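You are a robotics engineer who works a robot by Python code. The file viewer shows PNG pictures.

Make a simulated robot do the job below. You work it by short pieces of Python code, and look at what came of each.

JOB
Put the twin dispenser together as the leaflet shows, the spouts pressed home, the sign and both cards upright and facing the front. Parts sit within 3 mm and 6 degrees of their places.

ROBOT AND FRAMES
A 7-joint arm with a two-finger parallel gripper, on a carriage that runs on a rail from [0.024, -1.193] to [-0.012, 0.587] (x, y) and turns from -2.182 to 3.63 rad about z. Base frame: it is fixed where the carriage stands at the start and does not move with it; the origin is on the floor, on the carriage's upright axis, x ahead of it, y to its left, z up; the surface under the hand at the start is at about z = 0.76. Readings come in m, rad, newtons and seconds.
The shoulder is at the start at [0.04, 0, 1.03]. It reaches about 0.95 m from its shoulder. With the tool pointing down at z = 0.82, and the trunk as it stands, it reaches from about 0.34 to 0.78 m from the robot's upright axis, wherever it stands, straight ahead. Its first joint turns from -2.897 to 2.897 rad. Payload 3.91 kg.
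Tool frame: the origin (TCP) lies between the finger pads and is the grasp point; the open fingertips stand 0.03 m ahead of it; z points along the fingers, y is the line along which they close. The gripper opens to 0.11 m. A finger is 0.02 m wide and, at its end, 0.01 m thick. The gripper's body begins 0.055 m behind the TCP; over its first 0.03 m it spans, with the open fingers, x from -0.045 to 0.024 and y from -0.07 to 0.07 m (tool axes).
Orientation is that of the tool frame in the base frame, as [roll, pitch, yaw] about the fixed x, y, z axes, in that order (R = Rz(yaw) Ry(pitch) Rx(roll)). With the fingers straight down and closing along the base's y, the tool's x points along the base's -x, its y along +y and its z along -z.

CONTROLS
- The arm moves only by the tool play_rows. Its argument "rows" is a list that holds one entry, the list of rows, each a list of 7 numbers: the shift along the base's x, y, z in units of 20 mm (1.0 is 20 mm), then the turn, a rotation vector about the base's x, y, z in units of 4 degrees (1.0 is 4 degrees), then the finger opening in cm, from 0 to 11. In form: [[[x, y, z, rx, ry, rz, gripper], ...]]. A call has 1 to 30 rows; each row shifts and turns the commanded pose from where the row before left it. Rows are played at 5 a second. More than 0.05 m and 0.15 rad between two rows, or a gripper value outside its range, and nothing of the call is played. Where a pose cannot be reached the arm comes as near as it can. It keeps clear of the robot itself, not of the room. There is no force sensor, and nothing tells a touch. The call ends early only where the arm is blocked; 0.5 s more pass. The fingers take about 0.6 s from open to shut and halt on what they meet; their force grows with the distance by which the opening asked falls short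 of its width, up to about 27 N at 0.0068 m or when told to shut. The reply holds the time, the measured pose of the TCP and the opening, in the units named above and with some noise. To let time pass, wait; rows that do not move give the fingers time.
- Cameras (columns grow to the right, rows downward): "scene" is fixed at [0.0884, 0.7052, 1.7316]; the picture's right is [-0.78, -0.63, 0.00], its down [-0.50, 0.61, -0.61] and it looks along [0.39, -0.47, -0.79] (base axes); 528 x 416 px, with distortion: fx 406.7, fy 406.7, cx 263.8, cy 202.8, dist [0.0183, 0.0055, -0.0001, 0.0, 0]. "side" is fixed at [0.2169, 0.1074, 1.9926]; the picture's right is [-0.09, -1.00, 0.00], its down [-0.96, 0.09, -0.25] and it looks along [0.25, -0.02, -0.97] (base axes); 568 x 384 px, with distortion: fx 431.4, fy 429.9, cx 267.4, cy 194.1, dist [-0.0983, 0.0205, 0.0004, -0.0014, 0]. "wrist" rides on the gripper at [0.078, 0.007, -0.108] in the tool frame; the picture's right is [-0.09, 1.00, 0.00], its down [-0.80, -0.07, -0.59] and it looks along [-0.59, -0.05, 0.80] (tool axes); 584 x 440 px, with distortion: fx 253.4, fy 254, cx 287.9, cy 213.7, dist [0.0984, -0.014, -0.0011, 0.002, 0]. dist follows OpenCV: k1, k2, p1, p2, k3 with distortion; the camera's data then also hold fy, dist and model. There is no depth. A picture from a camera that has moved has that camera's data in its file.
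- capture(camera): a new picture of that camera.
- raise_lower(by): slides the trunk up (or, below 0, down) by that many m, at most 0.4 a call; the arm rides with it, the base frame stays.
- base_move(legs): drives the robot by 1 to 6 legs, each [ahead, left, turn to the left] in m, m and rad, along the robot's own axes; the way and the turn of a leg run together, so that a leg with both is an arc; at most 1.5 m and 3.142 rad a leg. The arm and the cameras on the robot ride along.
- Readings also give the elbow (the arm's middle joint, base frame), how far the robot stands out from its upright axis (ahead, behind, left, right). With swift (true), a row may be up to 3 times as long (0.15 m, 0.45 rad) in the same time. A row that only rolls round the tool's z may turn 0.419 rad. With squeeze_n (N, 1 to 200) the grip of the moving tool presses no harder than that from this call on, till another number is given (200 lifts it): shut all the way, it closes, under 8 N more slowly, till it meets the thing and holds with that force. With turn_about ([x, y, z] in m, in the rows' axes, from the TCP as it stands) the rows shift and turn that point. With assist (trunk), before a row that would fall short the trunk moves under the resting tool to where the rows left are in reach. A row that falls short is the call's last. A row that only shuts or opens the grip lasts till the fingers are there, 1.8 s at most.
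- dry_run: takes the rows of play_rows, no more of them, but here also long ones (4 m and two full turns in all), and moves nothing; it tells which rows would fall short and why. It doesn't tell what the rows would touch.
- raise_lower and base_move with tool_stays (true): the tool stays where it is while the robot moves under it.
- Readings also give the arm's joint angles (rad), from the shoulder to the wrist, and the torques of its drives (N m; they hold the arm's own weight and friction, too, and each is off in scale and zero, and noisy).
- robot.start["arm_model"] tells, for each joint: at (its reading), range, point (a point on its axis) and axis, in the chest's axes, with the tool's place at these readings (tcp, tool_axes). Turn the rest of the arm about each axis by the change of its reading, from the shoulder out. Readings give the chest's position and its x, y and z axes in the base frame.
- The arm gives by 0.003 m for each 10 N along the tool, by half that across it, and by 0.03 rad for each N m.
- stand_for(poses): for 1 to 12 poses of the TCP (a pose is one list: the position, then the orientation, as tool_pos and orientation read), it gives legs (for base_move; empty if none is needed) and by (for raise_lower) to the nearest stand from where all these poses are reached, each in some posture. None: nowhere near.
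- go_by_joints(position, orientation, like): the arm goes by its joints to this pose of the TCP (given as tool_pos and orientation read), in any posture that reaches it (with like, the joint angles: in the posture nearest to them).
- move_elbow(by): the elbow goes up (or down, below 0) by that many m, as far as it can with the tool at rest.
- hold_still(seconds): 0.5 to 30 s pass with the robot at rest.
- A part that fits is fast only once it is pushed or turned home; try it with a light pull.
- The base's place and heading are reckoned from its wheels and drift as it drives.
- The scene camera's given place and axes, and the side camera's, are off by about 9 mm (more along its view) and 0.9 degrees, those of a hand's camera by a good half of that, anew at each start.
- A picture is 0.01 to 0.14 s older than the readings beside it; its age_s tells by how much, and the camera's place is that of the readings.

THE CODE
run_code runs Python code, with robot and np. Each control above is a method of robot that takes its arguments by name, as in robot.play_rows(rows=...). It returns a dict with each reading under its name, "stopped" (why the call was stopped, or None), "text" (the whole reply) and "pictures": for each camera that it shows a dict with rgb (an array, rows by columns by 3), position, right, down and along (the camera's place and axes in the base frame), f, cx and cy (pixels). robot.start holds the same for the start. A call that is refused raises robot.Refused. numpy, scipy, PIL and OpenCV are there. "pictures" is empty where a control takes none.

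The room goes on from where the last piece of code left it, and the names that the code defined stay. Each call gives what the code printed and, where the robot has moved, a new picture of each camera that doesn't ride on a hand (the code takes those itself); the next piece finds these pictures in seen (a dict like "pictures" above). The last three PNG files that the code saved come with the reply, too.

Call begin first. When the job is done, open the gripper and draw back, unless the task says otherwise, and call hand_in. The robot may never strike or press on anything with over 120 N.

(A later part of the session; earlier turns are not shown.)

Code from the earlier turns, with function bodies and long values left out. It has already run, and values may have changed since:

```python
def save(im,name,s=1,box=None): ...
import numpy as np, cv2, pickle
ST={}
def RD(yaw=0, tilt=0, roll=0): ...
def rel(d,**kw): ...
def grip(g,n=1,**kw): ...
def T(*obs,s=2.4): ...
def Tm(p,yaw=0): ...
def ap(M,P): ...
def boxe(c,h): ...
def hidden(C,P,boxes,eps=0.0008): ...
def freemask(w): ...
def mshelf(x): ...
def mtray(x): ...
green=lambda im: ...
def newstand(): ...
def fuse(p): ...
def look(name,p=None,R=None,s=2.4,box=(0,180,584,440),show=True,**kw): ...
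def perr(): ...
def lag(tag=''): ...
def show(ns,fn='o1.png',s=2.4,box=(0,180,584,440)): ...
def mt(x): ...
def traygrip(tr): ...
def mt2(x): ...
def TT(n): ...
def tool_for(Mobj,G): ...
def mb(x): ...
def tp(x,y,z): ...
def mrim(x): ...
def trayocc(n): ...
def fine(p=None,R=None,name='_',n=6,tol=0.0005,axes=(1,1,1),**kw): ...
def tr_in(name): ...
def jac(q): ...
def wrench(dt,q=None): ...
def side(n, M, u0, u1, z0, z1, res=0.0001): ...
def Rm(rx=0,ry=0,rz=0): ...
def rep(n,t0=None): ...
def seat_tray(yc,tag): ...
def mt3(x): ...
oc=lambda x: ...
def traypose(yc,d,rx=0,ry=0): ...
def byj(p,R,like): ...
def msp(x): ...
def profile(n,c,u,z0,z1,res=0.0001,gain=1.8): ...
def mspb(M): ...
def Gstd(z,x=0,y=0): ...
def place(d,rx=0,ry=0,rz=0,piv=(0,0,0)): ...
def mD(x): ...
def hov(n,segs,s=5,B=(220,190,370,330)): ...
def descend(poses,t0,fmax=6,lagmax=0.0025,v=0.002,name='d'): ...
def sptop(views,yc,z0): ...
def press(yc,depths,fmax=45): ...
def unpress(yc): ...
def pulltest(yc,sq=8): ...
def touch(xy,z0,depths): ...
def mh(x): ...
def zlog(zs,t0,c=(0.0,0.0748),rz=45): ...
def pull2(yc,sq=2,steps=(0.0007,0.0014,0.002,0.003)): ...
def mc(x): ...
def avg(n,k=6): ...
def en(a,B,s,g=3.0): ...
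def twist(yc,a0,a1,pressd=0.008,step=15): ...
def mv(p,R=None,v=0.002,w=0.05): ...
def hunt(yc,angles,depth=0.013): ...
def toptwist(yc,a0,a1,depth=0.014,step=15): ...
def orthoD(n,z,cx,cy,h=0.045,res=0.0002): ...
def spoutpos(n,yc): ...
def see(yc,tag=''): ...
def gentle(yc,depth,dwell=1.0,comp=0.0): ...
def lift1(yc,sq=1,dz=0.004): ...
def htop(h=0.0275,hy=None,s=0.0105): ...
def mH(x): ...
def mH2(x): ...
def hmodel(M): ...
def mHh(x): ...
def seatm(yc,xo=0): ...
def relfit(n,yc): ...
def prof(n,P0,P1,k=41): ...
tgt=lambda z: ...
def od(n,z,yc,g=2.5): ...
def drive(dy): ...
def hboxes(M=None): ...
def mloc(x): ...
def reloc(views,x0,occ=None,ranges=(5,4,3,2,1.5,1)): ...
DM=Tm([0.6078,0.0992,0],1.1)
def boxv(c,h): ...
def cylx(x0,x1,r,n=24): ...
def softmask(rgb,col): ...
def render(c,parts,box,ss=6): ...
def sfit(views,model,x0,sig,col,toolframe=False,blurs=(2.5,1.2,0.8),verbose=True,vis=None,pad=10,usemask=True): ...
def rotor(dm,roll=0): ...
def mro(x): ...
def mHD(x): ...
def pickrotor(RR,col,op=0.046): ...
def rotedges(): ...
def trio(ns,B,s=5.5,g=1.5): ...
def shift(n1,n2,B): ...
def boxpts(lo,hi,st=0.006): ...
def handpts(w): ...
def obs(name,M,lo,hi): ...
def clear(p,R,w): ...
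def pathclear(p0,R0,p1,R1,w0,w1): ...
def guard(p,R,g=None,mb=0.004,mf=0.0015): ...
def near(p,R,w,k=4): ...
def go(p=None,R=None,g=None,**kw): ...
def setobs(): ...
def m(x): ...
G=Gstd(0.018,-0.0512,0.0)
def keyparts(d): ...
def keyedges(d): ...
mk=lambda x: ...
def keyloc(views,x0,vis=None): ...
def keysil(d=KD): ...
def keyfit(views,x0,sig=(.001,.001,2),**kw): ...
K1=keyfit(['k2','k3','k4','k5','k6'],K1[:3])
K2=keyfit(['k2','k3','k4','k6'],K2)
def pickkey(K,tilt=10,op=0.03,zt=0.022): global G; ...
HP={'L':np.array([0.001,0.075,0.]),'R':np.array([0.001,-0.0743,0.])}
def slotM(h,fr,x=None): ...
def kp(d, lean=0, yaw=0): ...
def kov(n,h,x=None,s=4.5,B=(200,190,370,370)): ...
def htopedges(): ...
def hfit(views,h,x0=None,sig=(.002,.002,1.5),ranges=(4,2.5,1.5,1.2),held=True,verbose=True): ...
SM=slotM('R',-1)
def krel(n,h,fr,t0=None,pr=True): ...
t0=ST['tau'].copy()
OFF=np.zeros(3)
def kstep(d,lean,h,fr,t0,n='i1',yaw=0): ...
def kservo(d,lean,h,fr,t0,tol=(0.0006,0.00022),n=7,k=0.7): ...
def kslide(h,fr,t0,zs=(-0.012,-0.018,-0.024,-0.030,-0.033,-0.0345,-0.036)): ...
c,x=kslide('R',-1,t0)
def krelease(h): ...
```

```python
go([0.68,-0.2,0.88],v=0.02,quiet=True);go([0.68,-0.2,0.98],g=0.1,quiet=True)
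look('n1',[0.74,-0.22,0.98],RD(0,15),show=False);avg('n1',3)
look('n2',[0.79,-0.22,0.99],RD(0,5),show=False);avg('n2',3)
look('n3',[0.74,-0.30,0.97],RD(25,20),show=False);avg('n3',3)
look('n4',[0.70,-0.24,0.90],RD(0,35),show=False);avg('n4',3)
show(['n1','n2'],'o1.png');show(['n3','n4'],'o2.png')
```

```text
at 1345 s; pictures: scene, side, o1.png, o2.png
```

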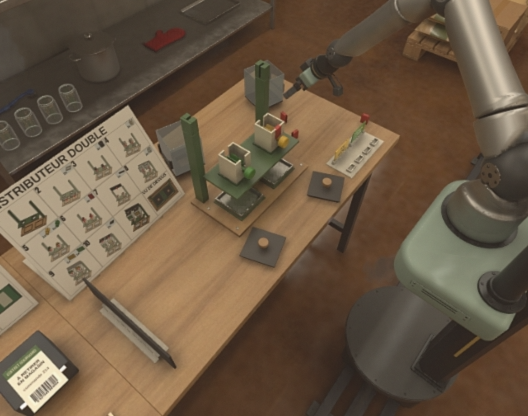

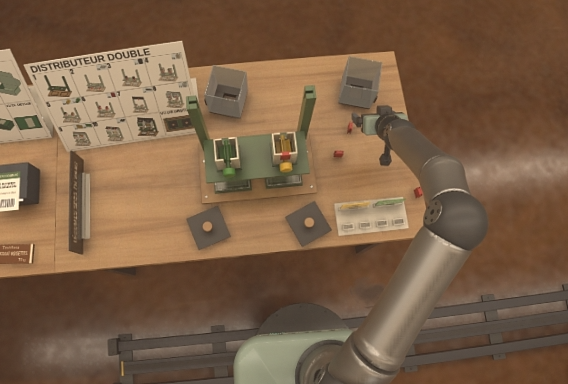

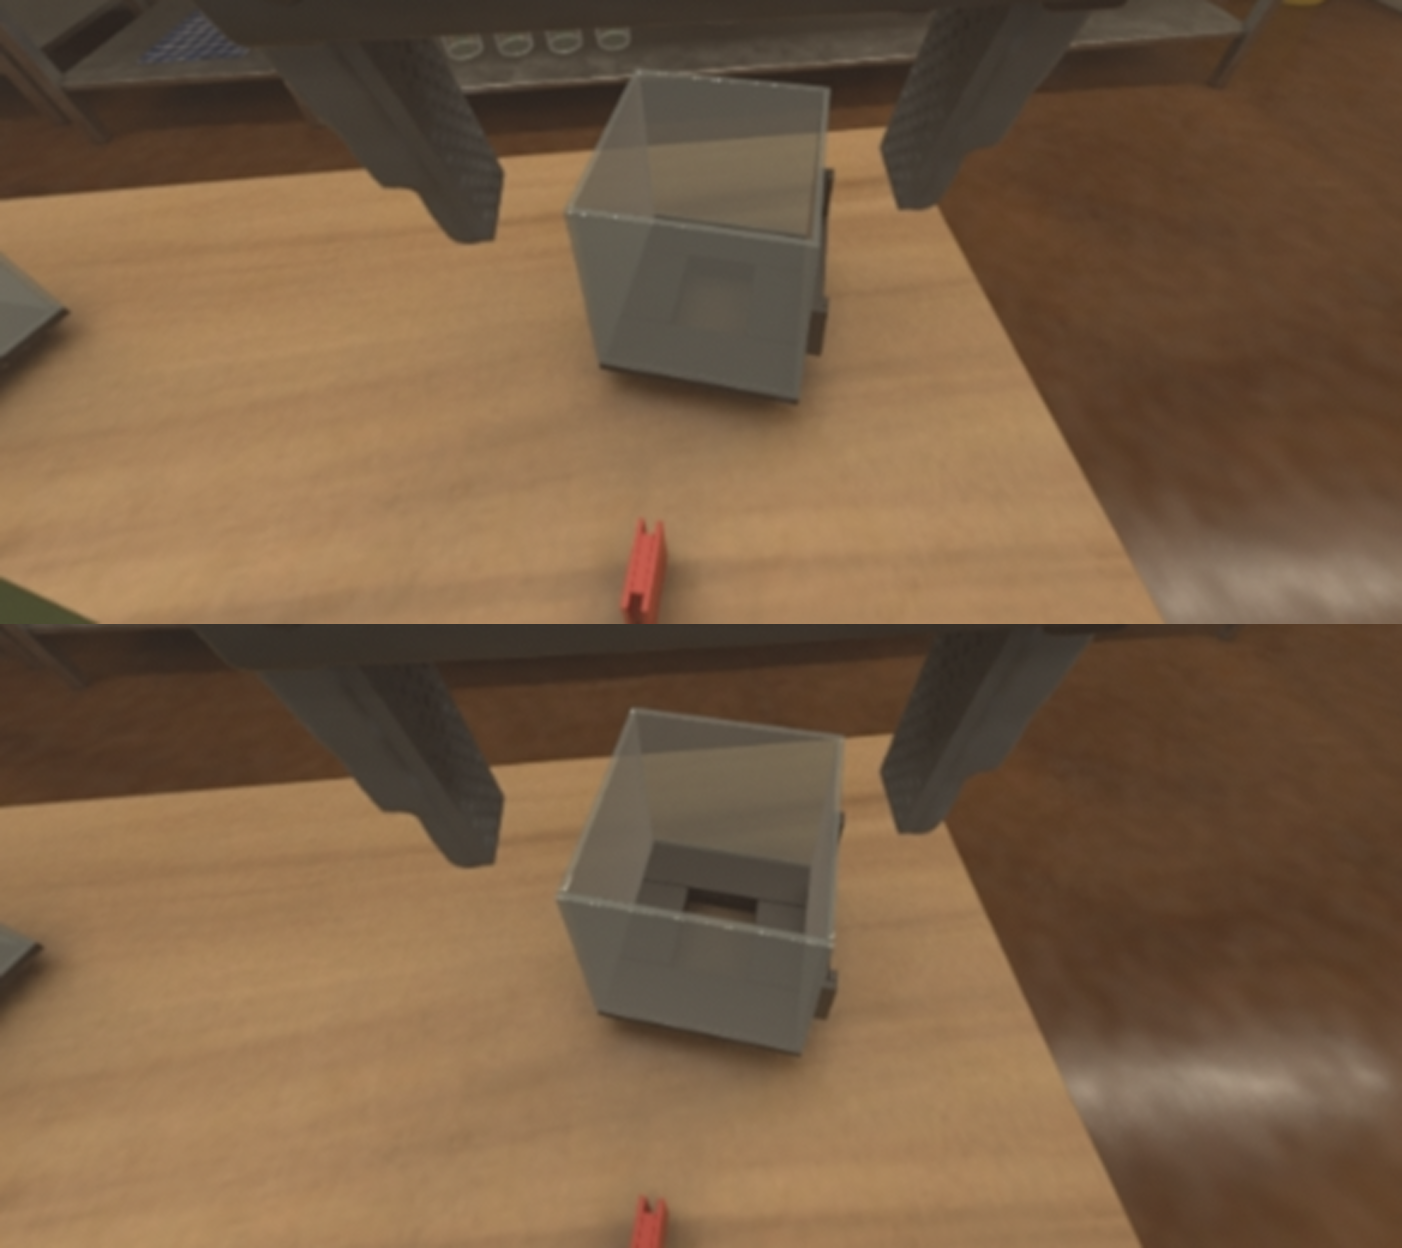

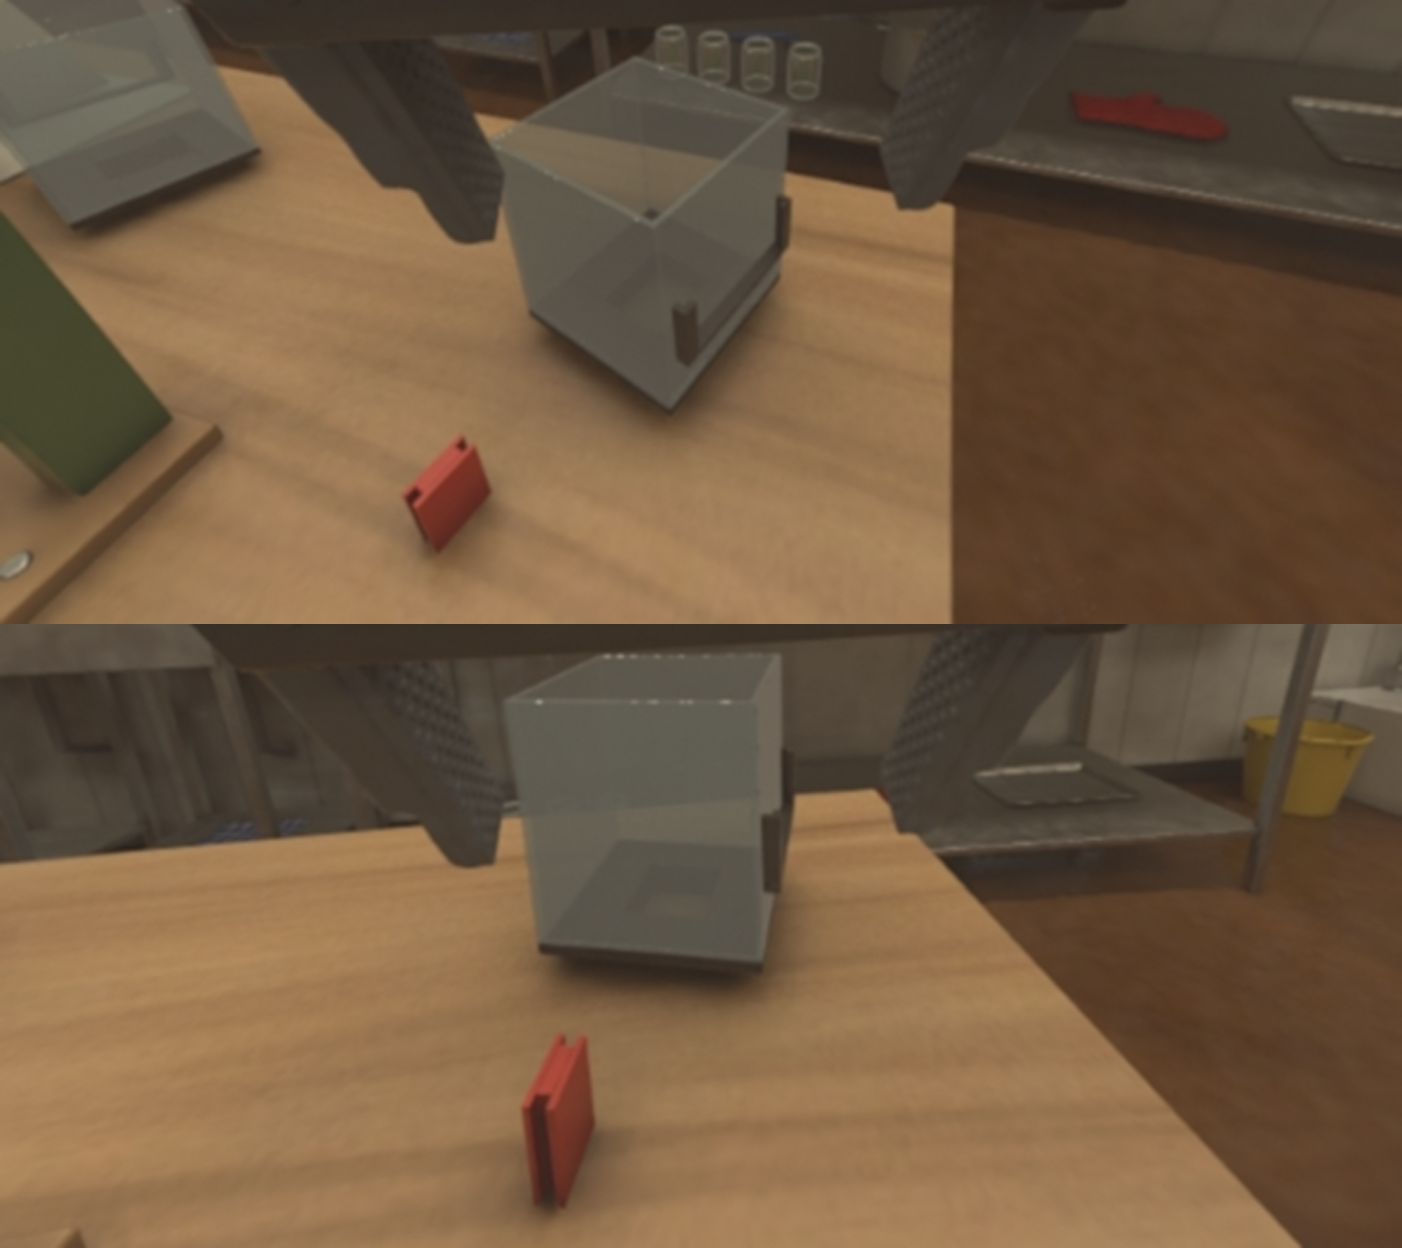

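```python
A=T(('n1',567,210),('n2',558,896-624),('n4',506,700-624))
Bq=T(('n1',819,242),('n2',835,944-624),('n3',653,226),('n4',758,703-624))
C=T(('n1',830,89),('n2',845,737-624),('n3',790,107),('n4',781,655-624))
Dq=T(('n1',637,69),('n2',632,708-624),('n3',637,57))
a=T(('n1',601,367),('n2',599,1014-624),('n3',531,316),('n4',540,952-624))
b=T(('n1',798,404),('n2',801,1055-624),('n3',671,413),('n4',763,970-624))
T(('n1',824,312),('n3',686,309),('n4',779,815-624));T(('n1',821,354),('n3',688,365),('n4',779,891-624));T(('n1',833,170),('n3',790,199),('n4',794,750-624))
for u,v in((A,Bq),(Bq,C),(C,Dq),(Dq,A),(a,b)): print(np.linalg.norm(u-v).round(4),np.degrees(np.arctan2(*(v-u)[1::-1])).round(1))
```

```text
[ 0.8039 -0.1701  0.8881] [(0.5, 0.4), (-0.4, -0.3), (-0.2, -0.1)]
[ 0.7778 -0.2652  0.8882] [(0.1, -0.5), (-0.1, -0.5), (-1.1, -0.0), (1.0, 0.6)]
[ 0.8727 -0.292   0.8877] [(0.2, 0.6), (-0.4, 0.2), (0.2, -0.9), (0.2, 0.1)]
[ 0.9013 -0.1959  0.8863] [(0.4, 0.1), (-0.6, 0.2), (0.2, -0.2)]
[ 0.8038 -0.1697  0.7727] [(0.3, -0.0), (-0.3, -0.2), (0.0, 0.4), (-0.2, -0.2)]
[ 0.7771 -0.265   0.7742] [(0.2, 0.7), (-0.2, -0.4), (-0.1, -0.5), (0.4, 0.1)]
[ 0.7814 -0.2732  0.8408] [(-0.6, 1.2), (0.4, -1.2), (0.8, -0.0)]
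[ 0.7806 -0.2736  0.808 ] [(0.5, -0.1), (-0.2, -0.2), (-0.2, 0.3)]
[ 0.8647 -0.2969  0.8388] [(0.2, 0.0), (-0.3, -0.5), (0.2, 0.4)]
0.0986 -105.3
0.0986 -15.8
0.1003 73.4
0.1008 165.2
0.099 -105.7
at 1345 s; pictures: none, as the robot has not moved
```

```python
BB=np.array([0.839,-0.231,-15.7]);obs('binB',Tm([BB[0],BB[1],0],BB[2]),(-0.051,-0.057,0.76),(0.051,0.051,0.889))
go([0.69,-0.2,0.90],RD(-12,10),g=0.03,quiet=True)
K2=pickkey(K2)
def kcarry(h,fr):
    global SM,t0
    SM=slotM(h,fr)
    if ST['cp'][2]<0.93: go([min(ST['cp'][0],0.66),ST['cp'][1],0.95],quiet=True,v=0.02)
    go([0.54,min(ST['cp'][1],-0.18),1.06],quiet=True)
    p,R=kp([0,0,0.04]);go([0.53,p[1],p[2]+0.01],R,quiet=True)
    go(*kp([0,0,0.04]),quiet=True,v=0.02)
    fine(*kp([0,0,0.022]),'i0',n=2,v=0.01);avg('i0',3)
    HP[h]=hfit(['i0'],h);SM=slotM(h,fr);OFF[:]=0
    look('i1',*kp([0.002,0,0.012],10),show=False,v=0.005,w=0.05);c,f,e,x=krel('i1',h,fr)
    t0=ST['tau'].copy()
    for z in(0.009,0.0065,0.0045,0.003):
        OFF[:2]+=0.6*(np.array([0.002,0])-c[:2])*(np.abs(np.array([0.002,0])-c[:2])>[0.0005,0.0002])
        c,f,e,x=kstep([0.002,0,z],10,h,fr,t0)
    save(kov('i1',h,x,5,(215 if (h=='R')==(fr<0) else 250,250,365 if (h=='R')==(fr<0) else 400,360)),'o2.png')
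kcarry('R',1)
```

```text
fine g1 [ 0.7112 -0.1928  0.8345] off mm [-0.9 -0.6  1. ] deg [-0.31 -0.51  0.09] it 1 w 0.0299
fit [  0.717   -0.1935 -11.8869] n [100, 98] med px 0.37
fine g2 [ 0.7115 -0.1928  0.8103] off mm [-0.4 -0.4 -1.3] deg [ 0.11 -0.2   0.16] it 2 w 0.0299
grip -> 0.0086
 at [ 0.7115 -0.1928  0.8103] off mm [-0.4 -0.4 -1.3] deg [ 0.11 -0.2   0.16] w 0.0085 tau [ -0.29 -26.38  -0.58  -6.22  -0.01  -0.12   0.05]
G [0.0035 0.0003 0.0504] nominal [0.0038 0.     0.0517]
fine i0 [0.637  0.0308 1.0346] off mm [-0.9  0.  -0.7] deg [ 0.13 -0.22 -0.04] it 1 w 0.0085
fit [ 0.0006 -0.0744 -0.2048] n [195] med px 0.18
i1 near [ 2.65 -1.43 11.49] far [ 2.39 -1.47 14.45] deg [ -0.29 -10.01  -0.13] hou [  0.56 -75.09  -0.09] F 
i1 near [ 0.77 -0.75  9.09] far [ 0.51 -0.78 12.03] deg [-0.29 -9.96 -0.08] hou [  0.48 -74.29  -0.15] F [ 0.7 -0.2  0.1]
i1 near [ 2.75 -1.17  5.34] far [ 2.5  -1.23  8.28] deg [-0.28 -9.98 -0.18] hou [  0.6  -73.89  -0.06] F [ 1.1 -0.1 -0.4]
i1 near [1.48 0.41 3.37] far [1.22 0.35 6.31] deg [-0.28 -9.98 -0.2 ] hou [  0.99 -73.78  -0.04] F [ 1.9  0.2 -0.5]
i1 near [1.45 0.53 1.91] far [1.19 0.46 4.86] deg [-0.31 -9.98 -0.23] hou [  0.07 -73.92   0.03] F [ 1.7  0.4 -0.4]
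at 1378 s; pictures: scene, side, o1.png, o2.png
```

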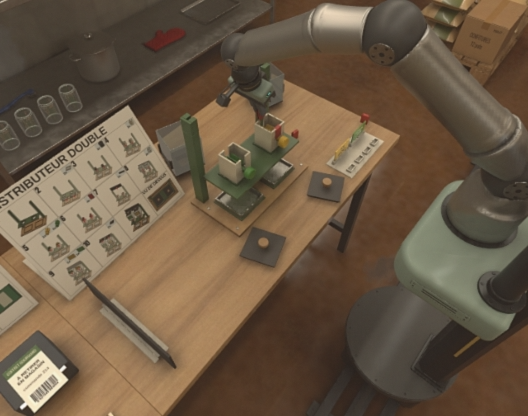

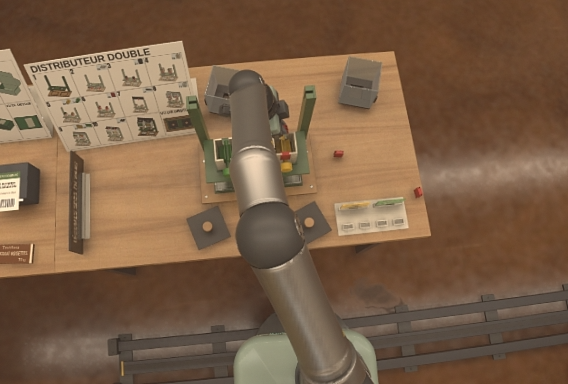

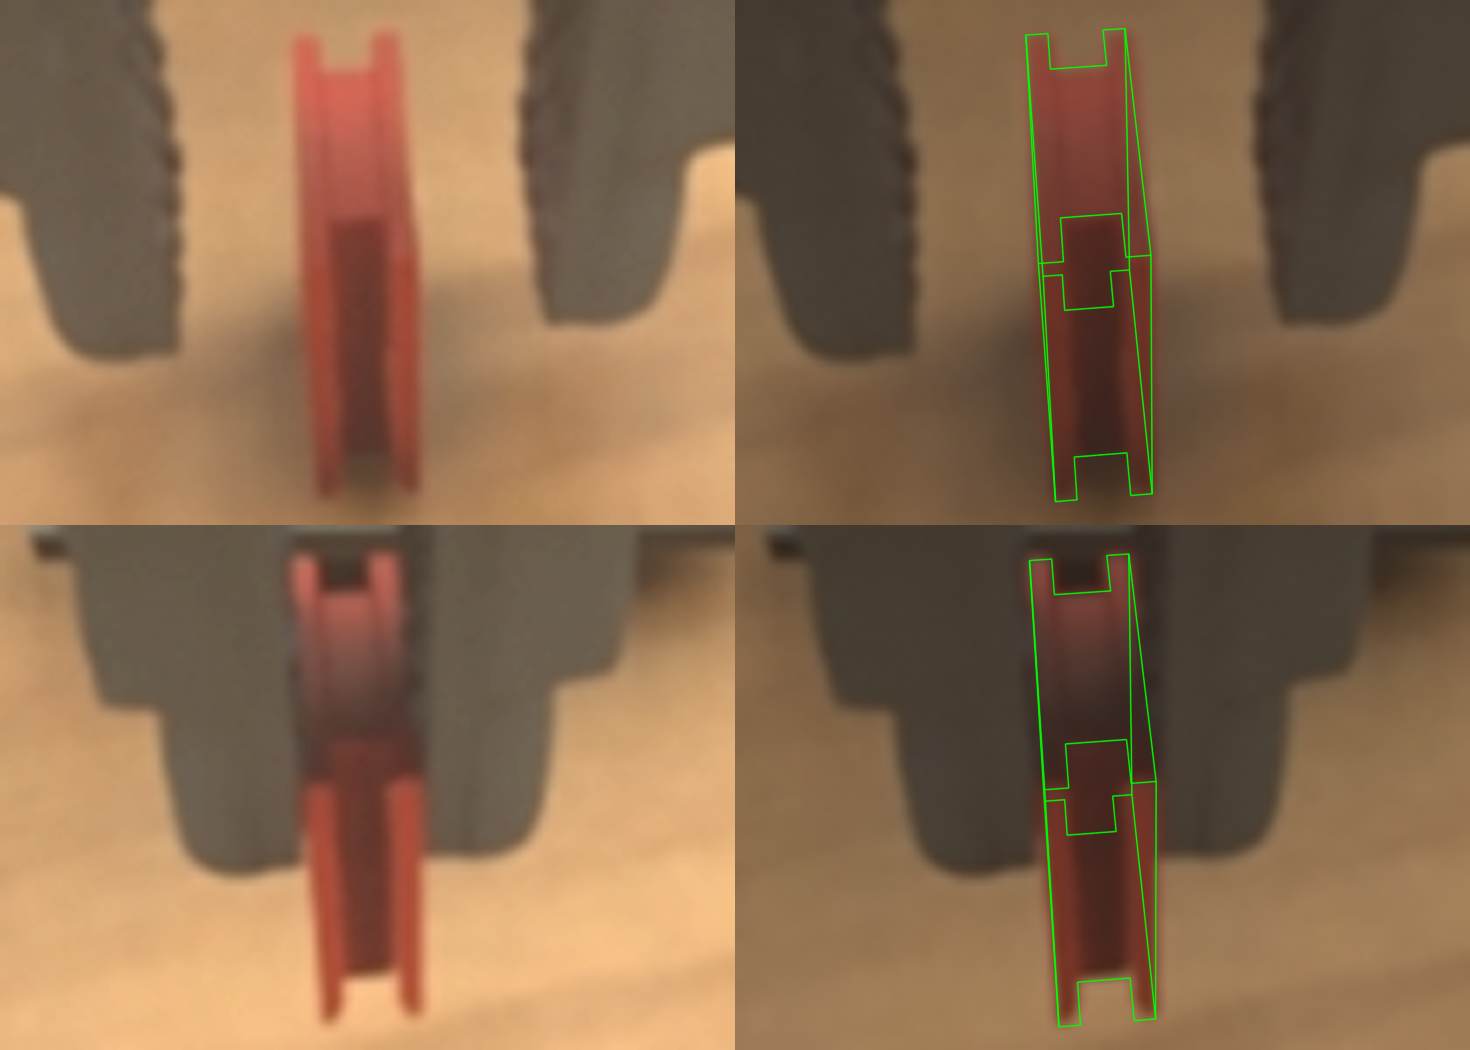

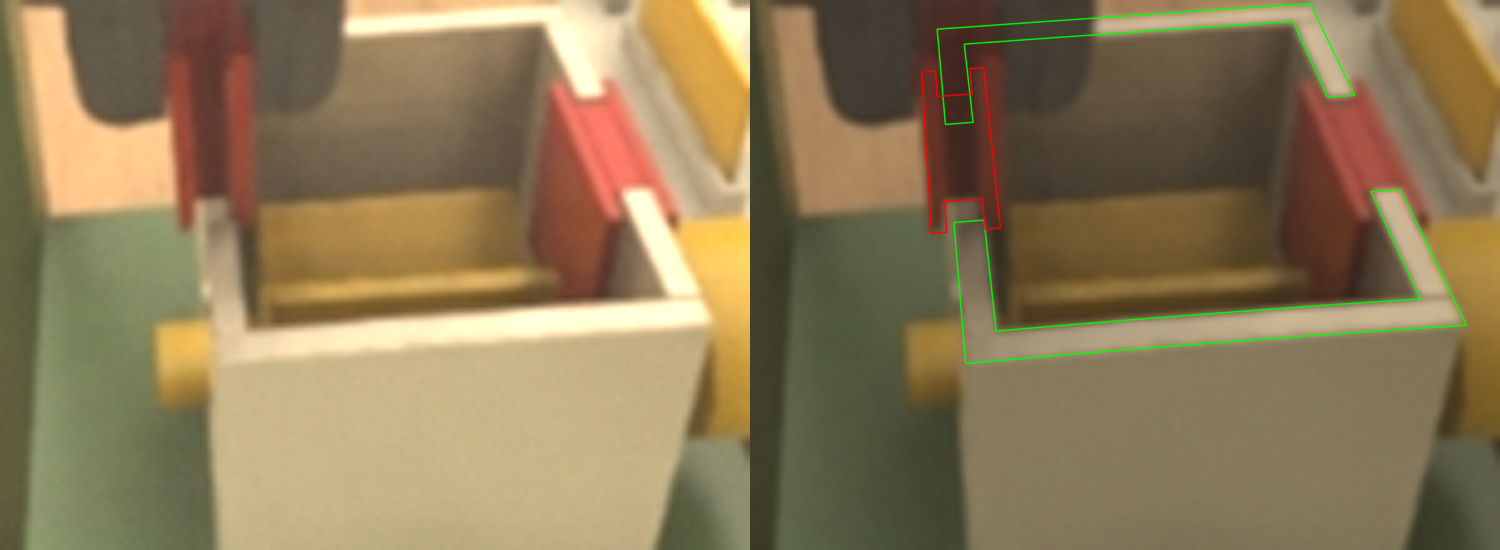

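```python
G=G@Tm([0.0004,0,0])
def kenter(h,fr):
    c=krel('i1',h,fr,pr=False)[0]
    for i in range(10):
        if abs(c[1])<0.00025 and 0.0008<c[0]<0.0032: break
        OFF[1]+=-0.45*c[1]*(abs(c[1])>0.00025)
        if not 0.0008<c[0]<0.0032: OFF[0]+=0.5*(0.002-c[0])
        OFF[2]+=np.clip(0.0024-c[2],-0.0004,0.0004)*(abs(0.0024-c[2])>0.0007)
        c,f,e,x=kstep([0.002,0,0.003],10,h,fr,t0)
    else: print('not aligned');return False
    OFF[2]+=0.003-c[2]
    c,f,e,x=kstep([0.0018,0,-0.0005],10,h,fr,t0,'i2')
    save(kov('i2',h,x,5,(215 if (h=='R')==(fr<0) else 250,250,365 if (h=='R')==(fr<0) else 400,360)),'o2.png')
    print(shift('i1','i2',(283,264,302,284)),OFF)
kenter('R',1)
```

```text
i1 near [1.84 0.52 2.05] far [1.58 0.45 5.  ] deg [-0.31 -9.98 -0.26] hou [  0.09 -73.95   0.05] F [-0.8 -0.3  0. ]
i1 near [1.86 0.52 2.05] far [1.6  0.45 5.  ] deg [-0.31 -9.98 -0.26] hou [  0.1  -73.91   0.05] F [0.6 0.2 0. ]
i1 near [1.62 0.59 1.21] far [1.37 0.53 4.16] deg [-0.27 -9.97 -0.21] hou [  0.97 -74.14  -0.06] F [ 0.9 -0.3 -0.3]
i1 near [1.64 0.62 1.27] far [1.39 0.54 4.21] deg [-0.27 -9.97 -0.25] hou [  0.99 -74.12  -0.01] F [ 0.7  0.1 -0.4]
i1 near [ 1.41 -0.78  2.41] far [ 1.15 -0.87  5.35] deg [-0.25 -9.97 -0.31] hou [  1.31 -74.41   0.09] F [-0.6 -0.3  0.6]
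i1 near [ 1.46 -0.81  2.32] far [ 1.2  -0.91  5.26] deg [-0.26 -9.97 -0.34] hou [  1.35 -74.3    0.12] F [ 1.  -0.  -0.1]
i1 near [ 1.44 -0.81  2.33] far [ 1.18 -0.9   5.27] deg [-0.26 -9.97 -0.32] hou [  1.37 -74.33   0.1 ] F [-0.3 -0.1 -0.1]
i1 near [0.6  0.44 2.14] far [0.34 0.38 5.08] deg [-0.28 -9.98 -0.22] hou [  0.95 -73.39  -0.  ] F [ 0.9 -0.  -0.2]
i1 near [2.08 0.23 2.05] far [1.82 0.17 4.99] deg [-0.3  -9.99 -0.21] hou [  0.33 -73.5   -0.01] F [-0.8 -0.1  0.1]
i2 near [ 1.01 -0.24 -0.23] far [ 0.75 -0.29  2.72] deg [-0.33 -9.98 -0.2 ] hou [  0.96 -73.62  -0.03] F [ 1.   0.4 -0.4]
(array([0., 0.]), 0.996) [0.0009 0.0014 0.0018]
at 1387 s; pictures: scene, side, o2.png
```

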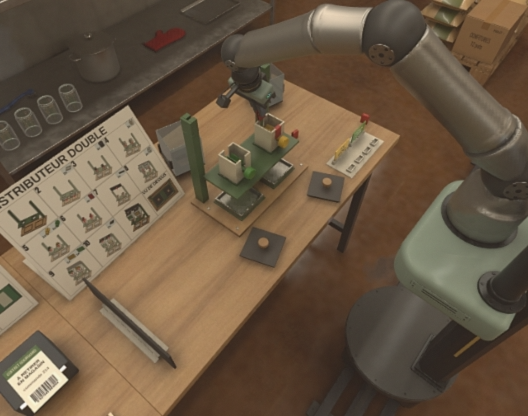

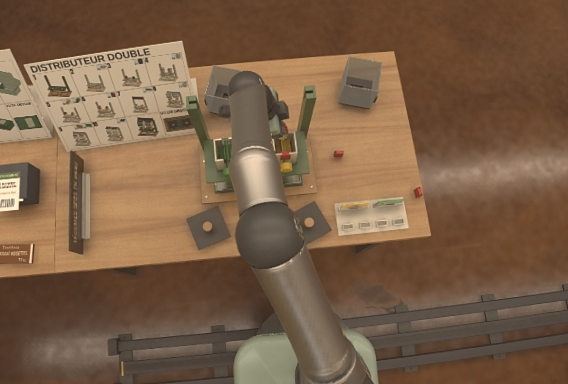

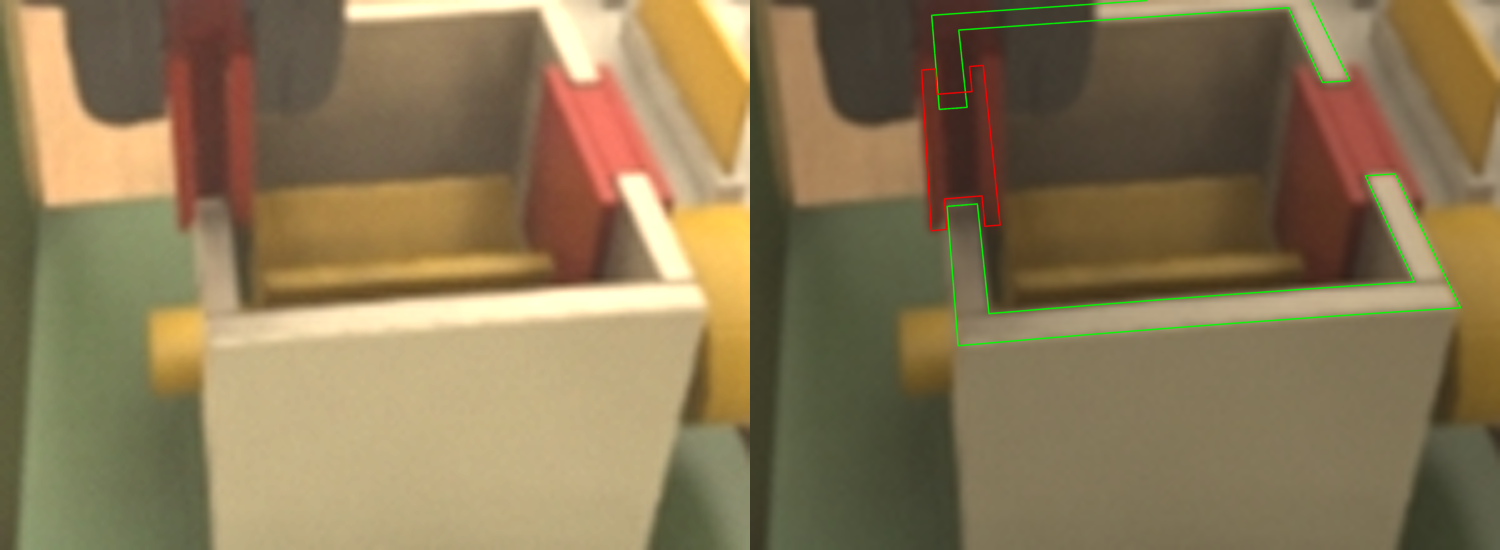

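```python
def klevel(h,fr):
    c=krel('i2',h,fr,pr=False)[0];OFF[0]+=(0.0018-c[0])*0.5
    for d,l in(([0.001,0,-0.0021],10),([0.0002,0,-0.0021],10),([0.0001,0,-0.0021],7),([0.0001,0,-0.0021],4),([0.0003,0,-0.0027],1.5),([0.0004,0,-0.0045],0),([0.0004,0,-0.0075],0)):
        c,f,e,x=kstep(d,l,h,fr,t0,'i4')
        if wrench(ST['tau']-t0)[2]>3.5 or c[2]-d[2]>0.0022: print('contact');return False
        OFF[0]+=np.clip((d[0]-0.0001-c[0])*0.6,-0.0005,0.0005)*(abs(d[0]-c[0])>0.0003);OFF[1]-=0.3*c[1]*(abs(c[1])>0.0003)
    return True
if klevel('R',1): c,x=kslide('R',1,t0)
save(kov('i4','R',None,5,(250,200,400,330)),'o1.png')
```

```text
i4 near [ 1.85  0.37 -1.38] far [1.6  0.33 1.57] deg [-0.33 -9.99 -0.13] hou [  0.73 -73.71  -0.08] F [ 1.4  0.5 -0.4]
i4 near [ 1.35 -0.38 -1.75] far [ 1.09 -0.42  1.21] deg [ -0.31 -10.02  -0.11] hou [  1.03 -73.13  -0.11] F [-0.3 -0.1 -0.2]
i4 near [ 0.28 -0.1  -1.49] far [ 0.14 -0.24  0.62] deg [-0.31 -7.14 -0.45] hou [  1.14 -74.36   0.21] F [-0.2 -1.  -0.1]
i4 near [ 0.25  0.52 -1.51] far [ 0.21  0.42 -0.33] deg [ 0.12 -3.95 -0.34] hou [  1.47 -73.37   0.04] F [-0.6 -1.1  0.9]
i4 near [ 0.39 -0.14 -2.38] far [ 0.38 -0.25 -1.99] deg [-0.09 -1.33 -0.36] hou [  0.96 -73.35   0.07] F [-0.4 -1.2  0.3]
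i4 near [ 0.49 -0.39 -4.84] far [ 0.49 -0.44 -4.87] deg [ 0.01  0.1  -0.18] hou [  0.65 -74.04  -0.19] F [-0.9 -1.   0.7]
i4 near [ 0.72 -0.44 -7.64] far [ 0.72 -0.51 -7.67] deg [ 0.04  0.11 -0.23] hou [  0.85 -73.57  -0.11] F [-0.2 -0.5  0.2]
i4 near [  0.28  -0.38 -11.32] far [  0.28  -0.5  -11.34] deg [ 0.03  0.09 -0.4 ] hou [  0.68 -73.34   0.07] F [-0.9 -1.3  0.6]
i4 near [  0.37   0.09 -17.41] far [  0.37  -0.13 -17.45] deg [ 0.01  0.15 -0.72] hou [  1.   -73.62   0.43] F [ 1.7 -0.9 -0.1]
i4 near [  0.68   0.22 -23.68] far [  0.68   0.08 -23.7 ] deg [ 0.06  0.07 -0.45] hou [  1.05 -72.63   0.09] F [ 1.8 -1.3 -0.1]
i4 near [  0.47   0.53 -29.58] far [  0.47   0.5  -29.59] deg [ 0.01  0.03 -0.07] hou [  0.61 -72.13  -0.19] F [ 2.1 -0.9  0.2]
i4 near [  1.24  -0.3  -33.99] far [  1.24  -0.38 -33.99] deg [ 0.1  -0.02 -0.26] hou [  0.33 -71.8   -0.05] F [ 1.7 -1.9  0.6]
i4 near [  0.8   -0.07 -34.  ] far [  0.8   -0.08 -33.96] deg [-0.02 -0.14 -0.05] hou [  0.37 -71.76  -0.3 ] F [-0.5 -3.3  1.1]
i4 near [  0.59   0.09 -33.92] far [  0.58   0.04 -33.88] deg [-0.02 -0.16 -0.17] hou [  0.63 -71.9   -0.19] F [ 0.3 -3.7  2.3]
at 1404 s; pictures: scene, side, o1.png
```

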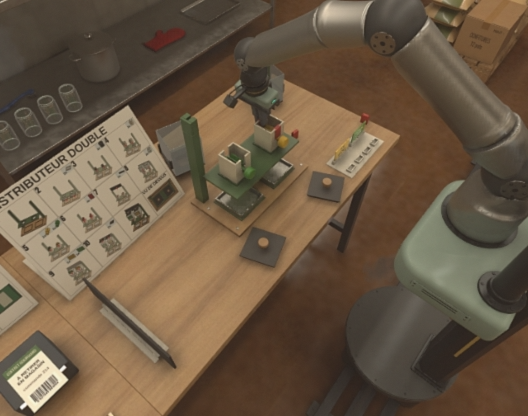

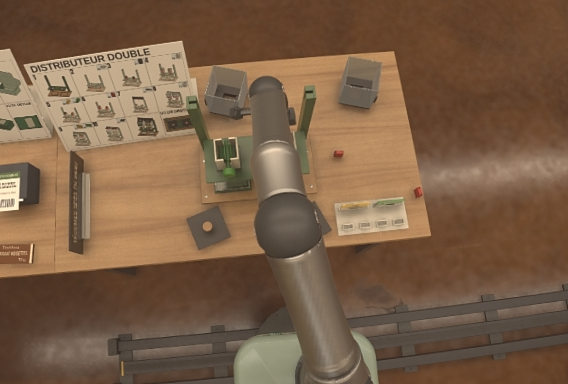

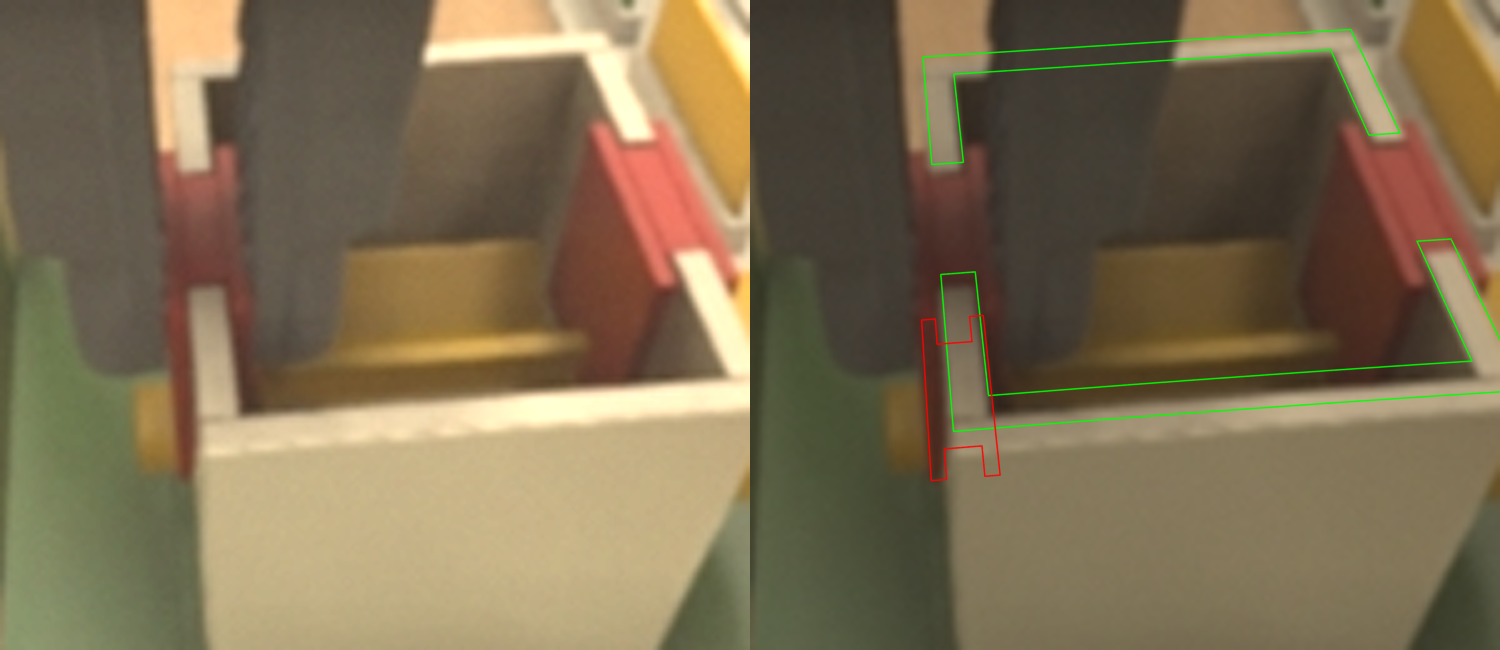

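```python
OFF[0]+=0.0025;kstep([0.0005,0,-0.0345],0,'R',1,t0,'i4')
def kslide(h,fr,t0,zs=(-0.012,-0.018,-0.024,-0.030,-0.033,-0.0345,-0.036)):
    x=krel('i4',h,fr,pr=False)[3]
    for z in zs:
        e=(SM[:3,:3].T@DM[:3,:3]@np.r_[HP[h][:2]-x[:2],0])[:2]
        OFF[:2]+=np.clip(0.4*e,-0.0004,0.0004)*(np.abs(e)>0.0007)
        c,f,e,x=kstep([0.0004,0,z],0,h,fr,t0,'i4')
        if wrench(ST['tau']-t0)[2]>3.5: print('contact');break
    return c,x
def krelease(h):
    grip(0.02,2);rel([0,0,0.03],v=0.01,quiet=True);p=ST['cp']+[-0.03*(ap(np.linalg.inv(DM),ST['cp'])[0]>0),0,0.03];go(p,v=0.02,quiet=True);look('j',show=False,p=p,g=0.07)
    x=hfit(['j'],h,held=False);HP[h]=x
    save(kov('j',h,x,3.0,(170,200,420,400)),'o2.png')
krelease('R')
```

```text
i4 near [ -0.11   0.45 -34.06] far [ -0.11   0.34 -34.08] deg [-0.    0.06 -0.37] hou [  1.09 -73.59   0.06] F [ 1.8 -0.5 -0.6]
grip -> 0.0199
fit [ 0.0009 -0.074  -0.0558] n [254] med px 0.15
at 1409 s; pictures: scene, side, o2.png
```

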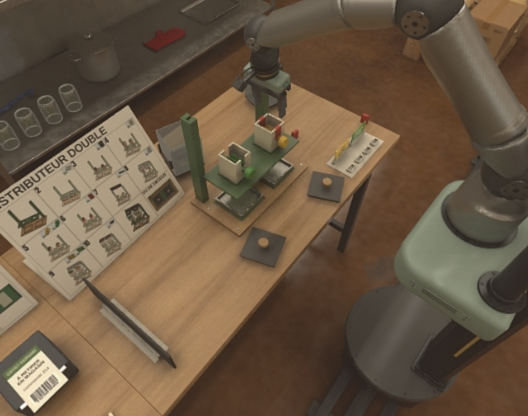

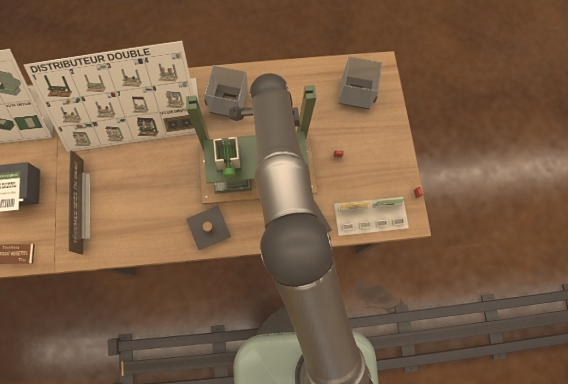

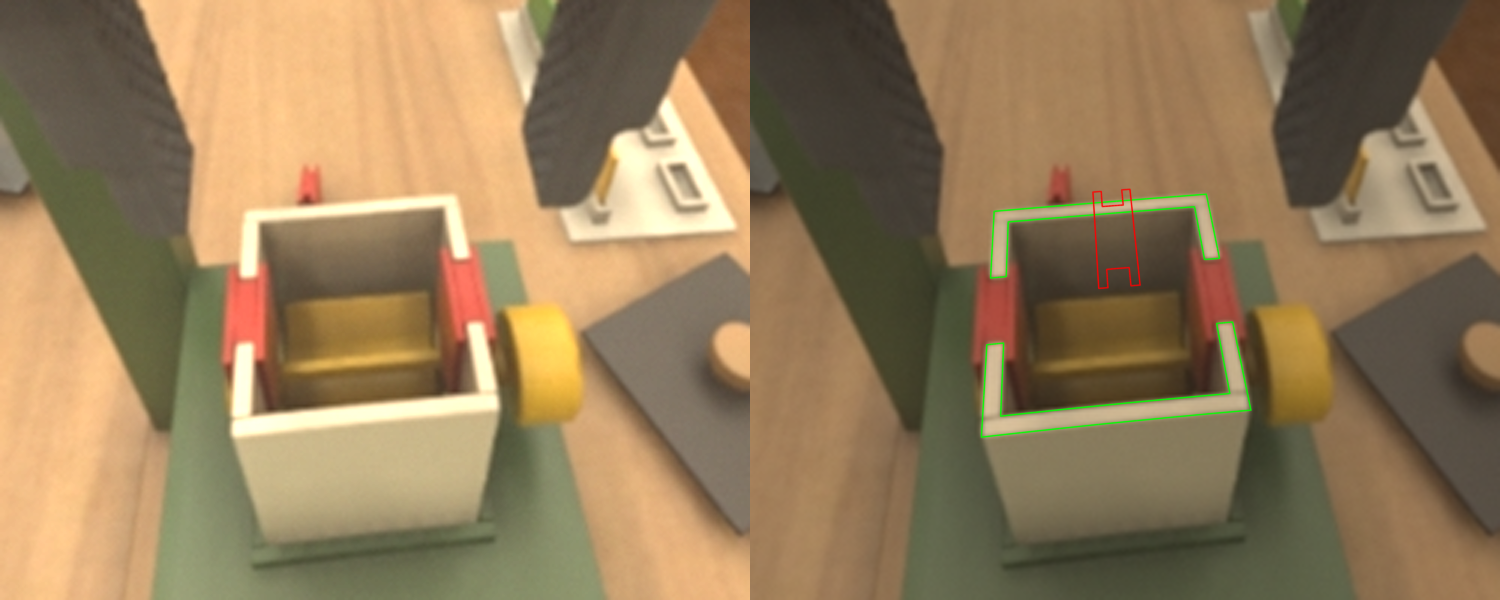

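```python
go([0.53,0.0,1.06],RD(-60,10),g=0.03,quiet=True);go([0.53,-0.17,1.06],RD(30,10),quiet=True);go([0.62,-0.17,0.98],RD(K1[2],10),quiet=True)
K1=pickkey(K1)
kcarry('L',1)
```

```text
fine g1 [ 0.6346 -0.1517  0.8339] off mm [-0.1  0.7  0.3] deg [-0.12 -0.03  0.1 ] it 1 w 0.0294
fit [ 0.635  -0.1476 83.7752] n [98, 96] med px 0.31
fine g2 [ 0.6338 -0.1529  0.8119] off mm [-0.6 -0.2  0.3] deg [-0.09 -0.01  0.  ] it 2 w 0.0294
grip -> 0.0087
 at [ 0.6338 -0.153   0.8119] off mm [-0.6 -0.2  0.3] deg [-0.09 -0.01 -0.  ] w 0.0087 tau [ -0.18 -24.55   2.9   -5.19   0.15   0.05   0.04]
G [ 0.0035 -0.0005  0.052 ] nominal [ 0.0038 -0.      0.0517]
fine i0 [0.6363 0.1694 1.0368] off mm [ 0.8  0.2 -0.1] deg [-0.17 -0.25 -0.03] it 1 w 0.0087
fit [0.0003 0.075  0.4873] n [204] med px 0.16
i1 near [ 2.9  -0.29 11.46] far [ 2.65 -0.26 14.36] deg [-0.07 -9.81  0.09] hou [ 0.25 74.67  0.37] F 
i1 near [ 1.54 -1.08  8.49] far [ 1.29 -1.06 11.4 ] deg [-0.15 -9.85  0.08] hou [ 0.41 75.57  0.34] F [ 1.  -0.   0.4]
i1 near [1.44 0.81 5.1 ] far [1.19 0.84 8.02] deg [-0.18 -9.89  0.1 ] hou [ 0.82 74.71  0.31] F [-0.1 -0.1  0.5]
i1 near [ 2.14 -0.54  3.89] far [ 1.89 -0.5   6.79] deg [-0.14 -9.84  0.14] hou [ 0.42 74.45  0.32] F [ 0.1 -0.3  0.8]
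i1 near [ 2.83 -0.04  2.57] far [ 2.58 -0.02  5.49] deg [-0.12 -9.87  0.09] hou [ 0.38 75.65  0.38] F [0.3 0.  0.6]
at 1445 s; pictures: scene, side, o1.png, o2.png
```

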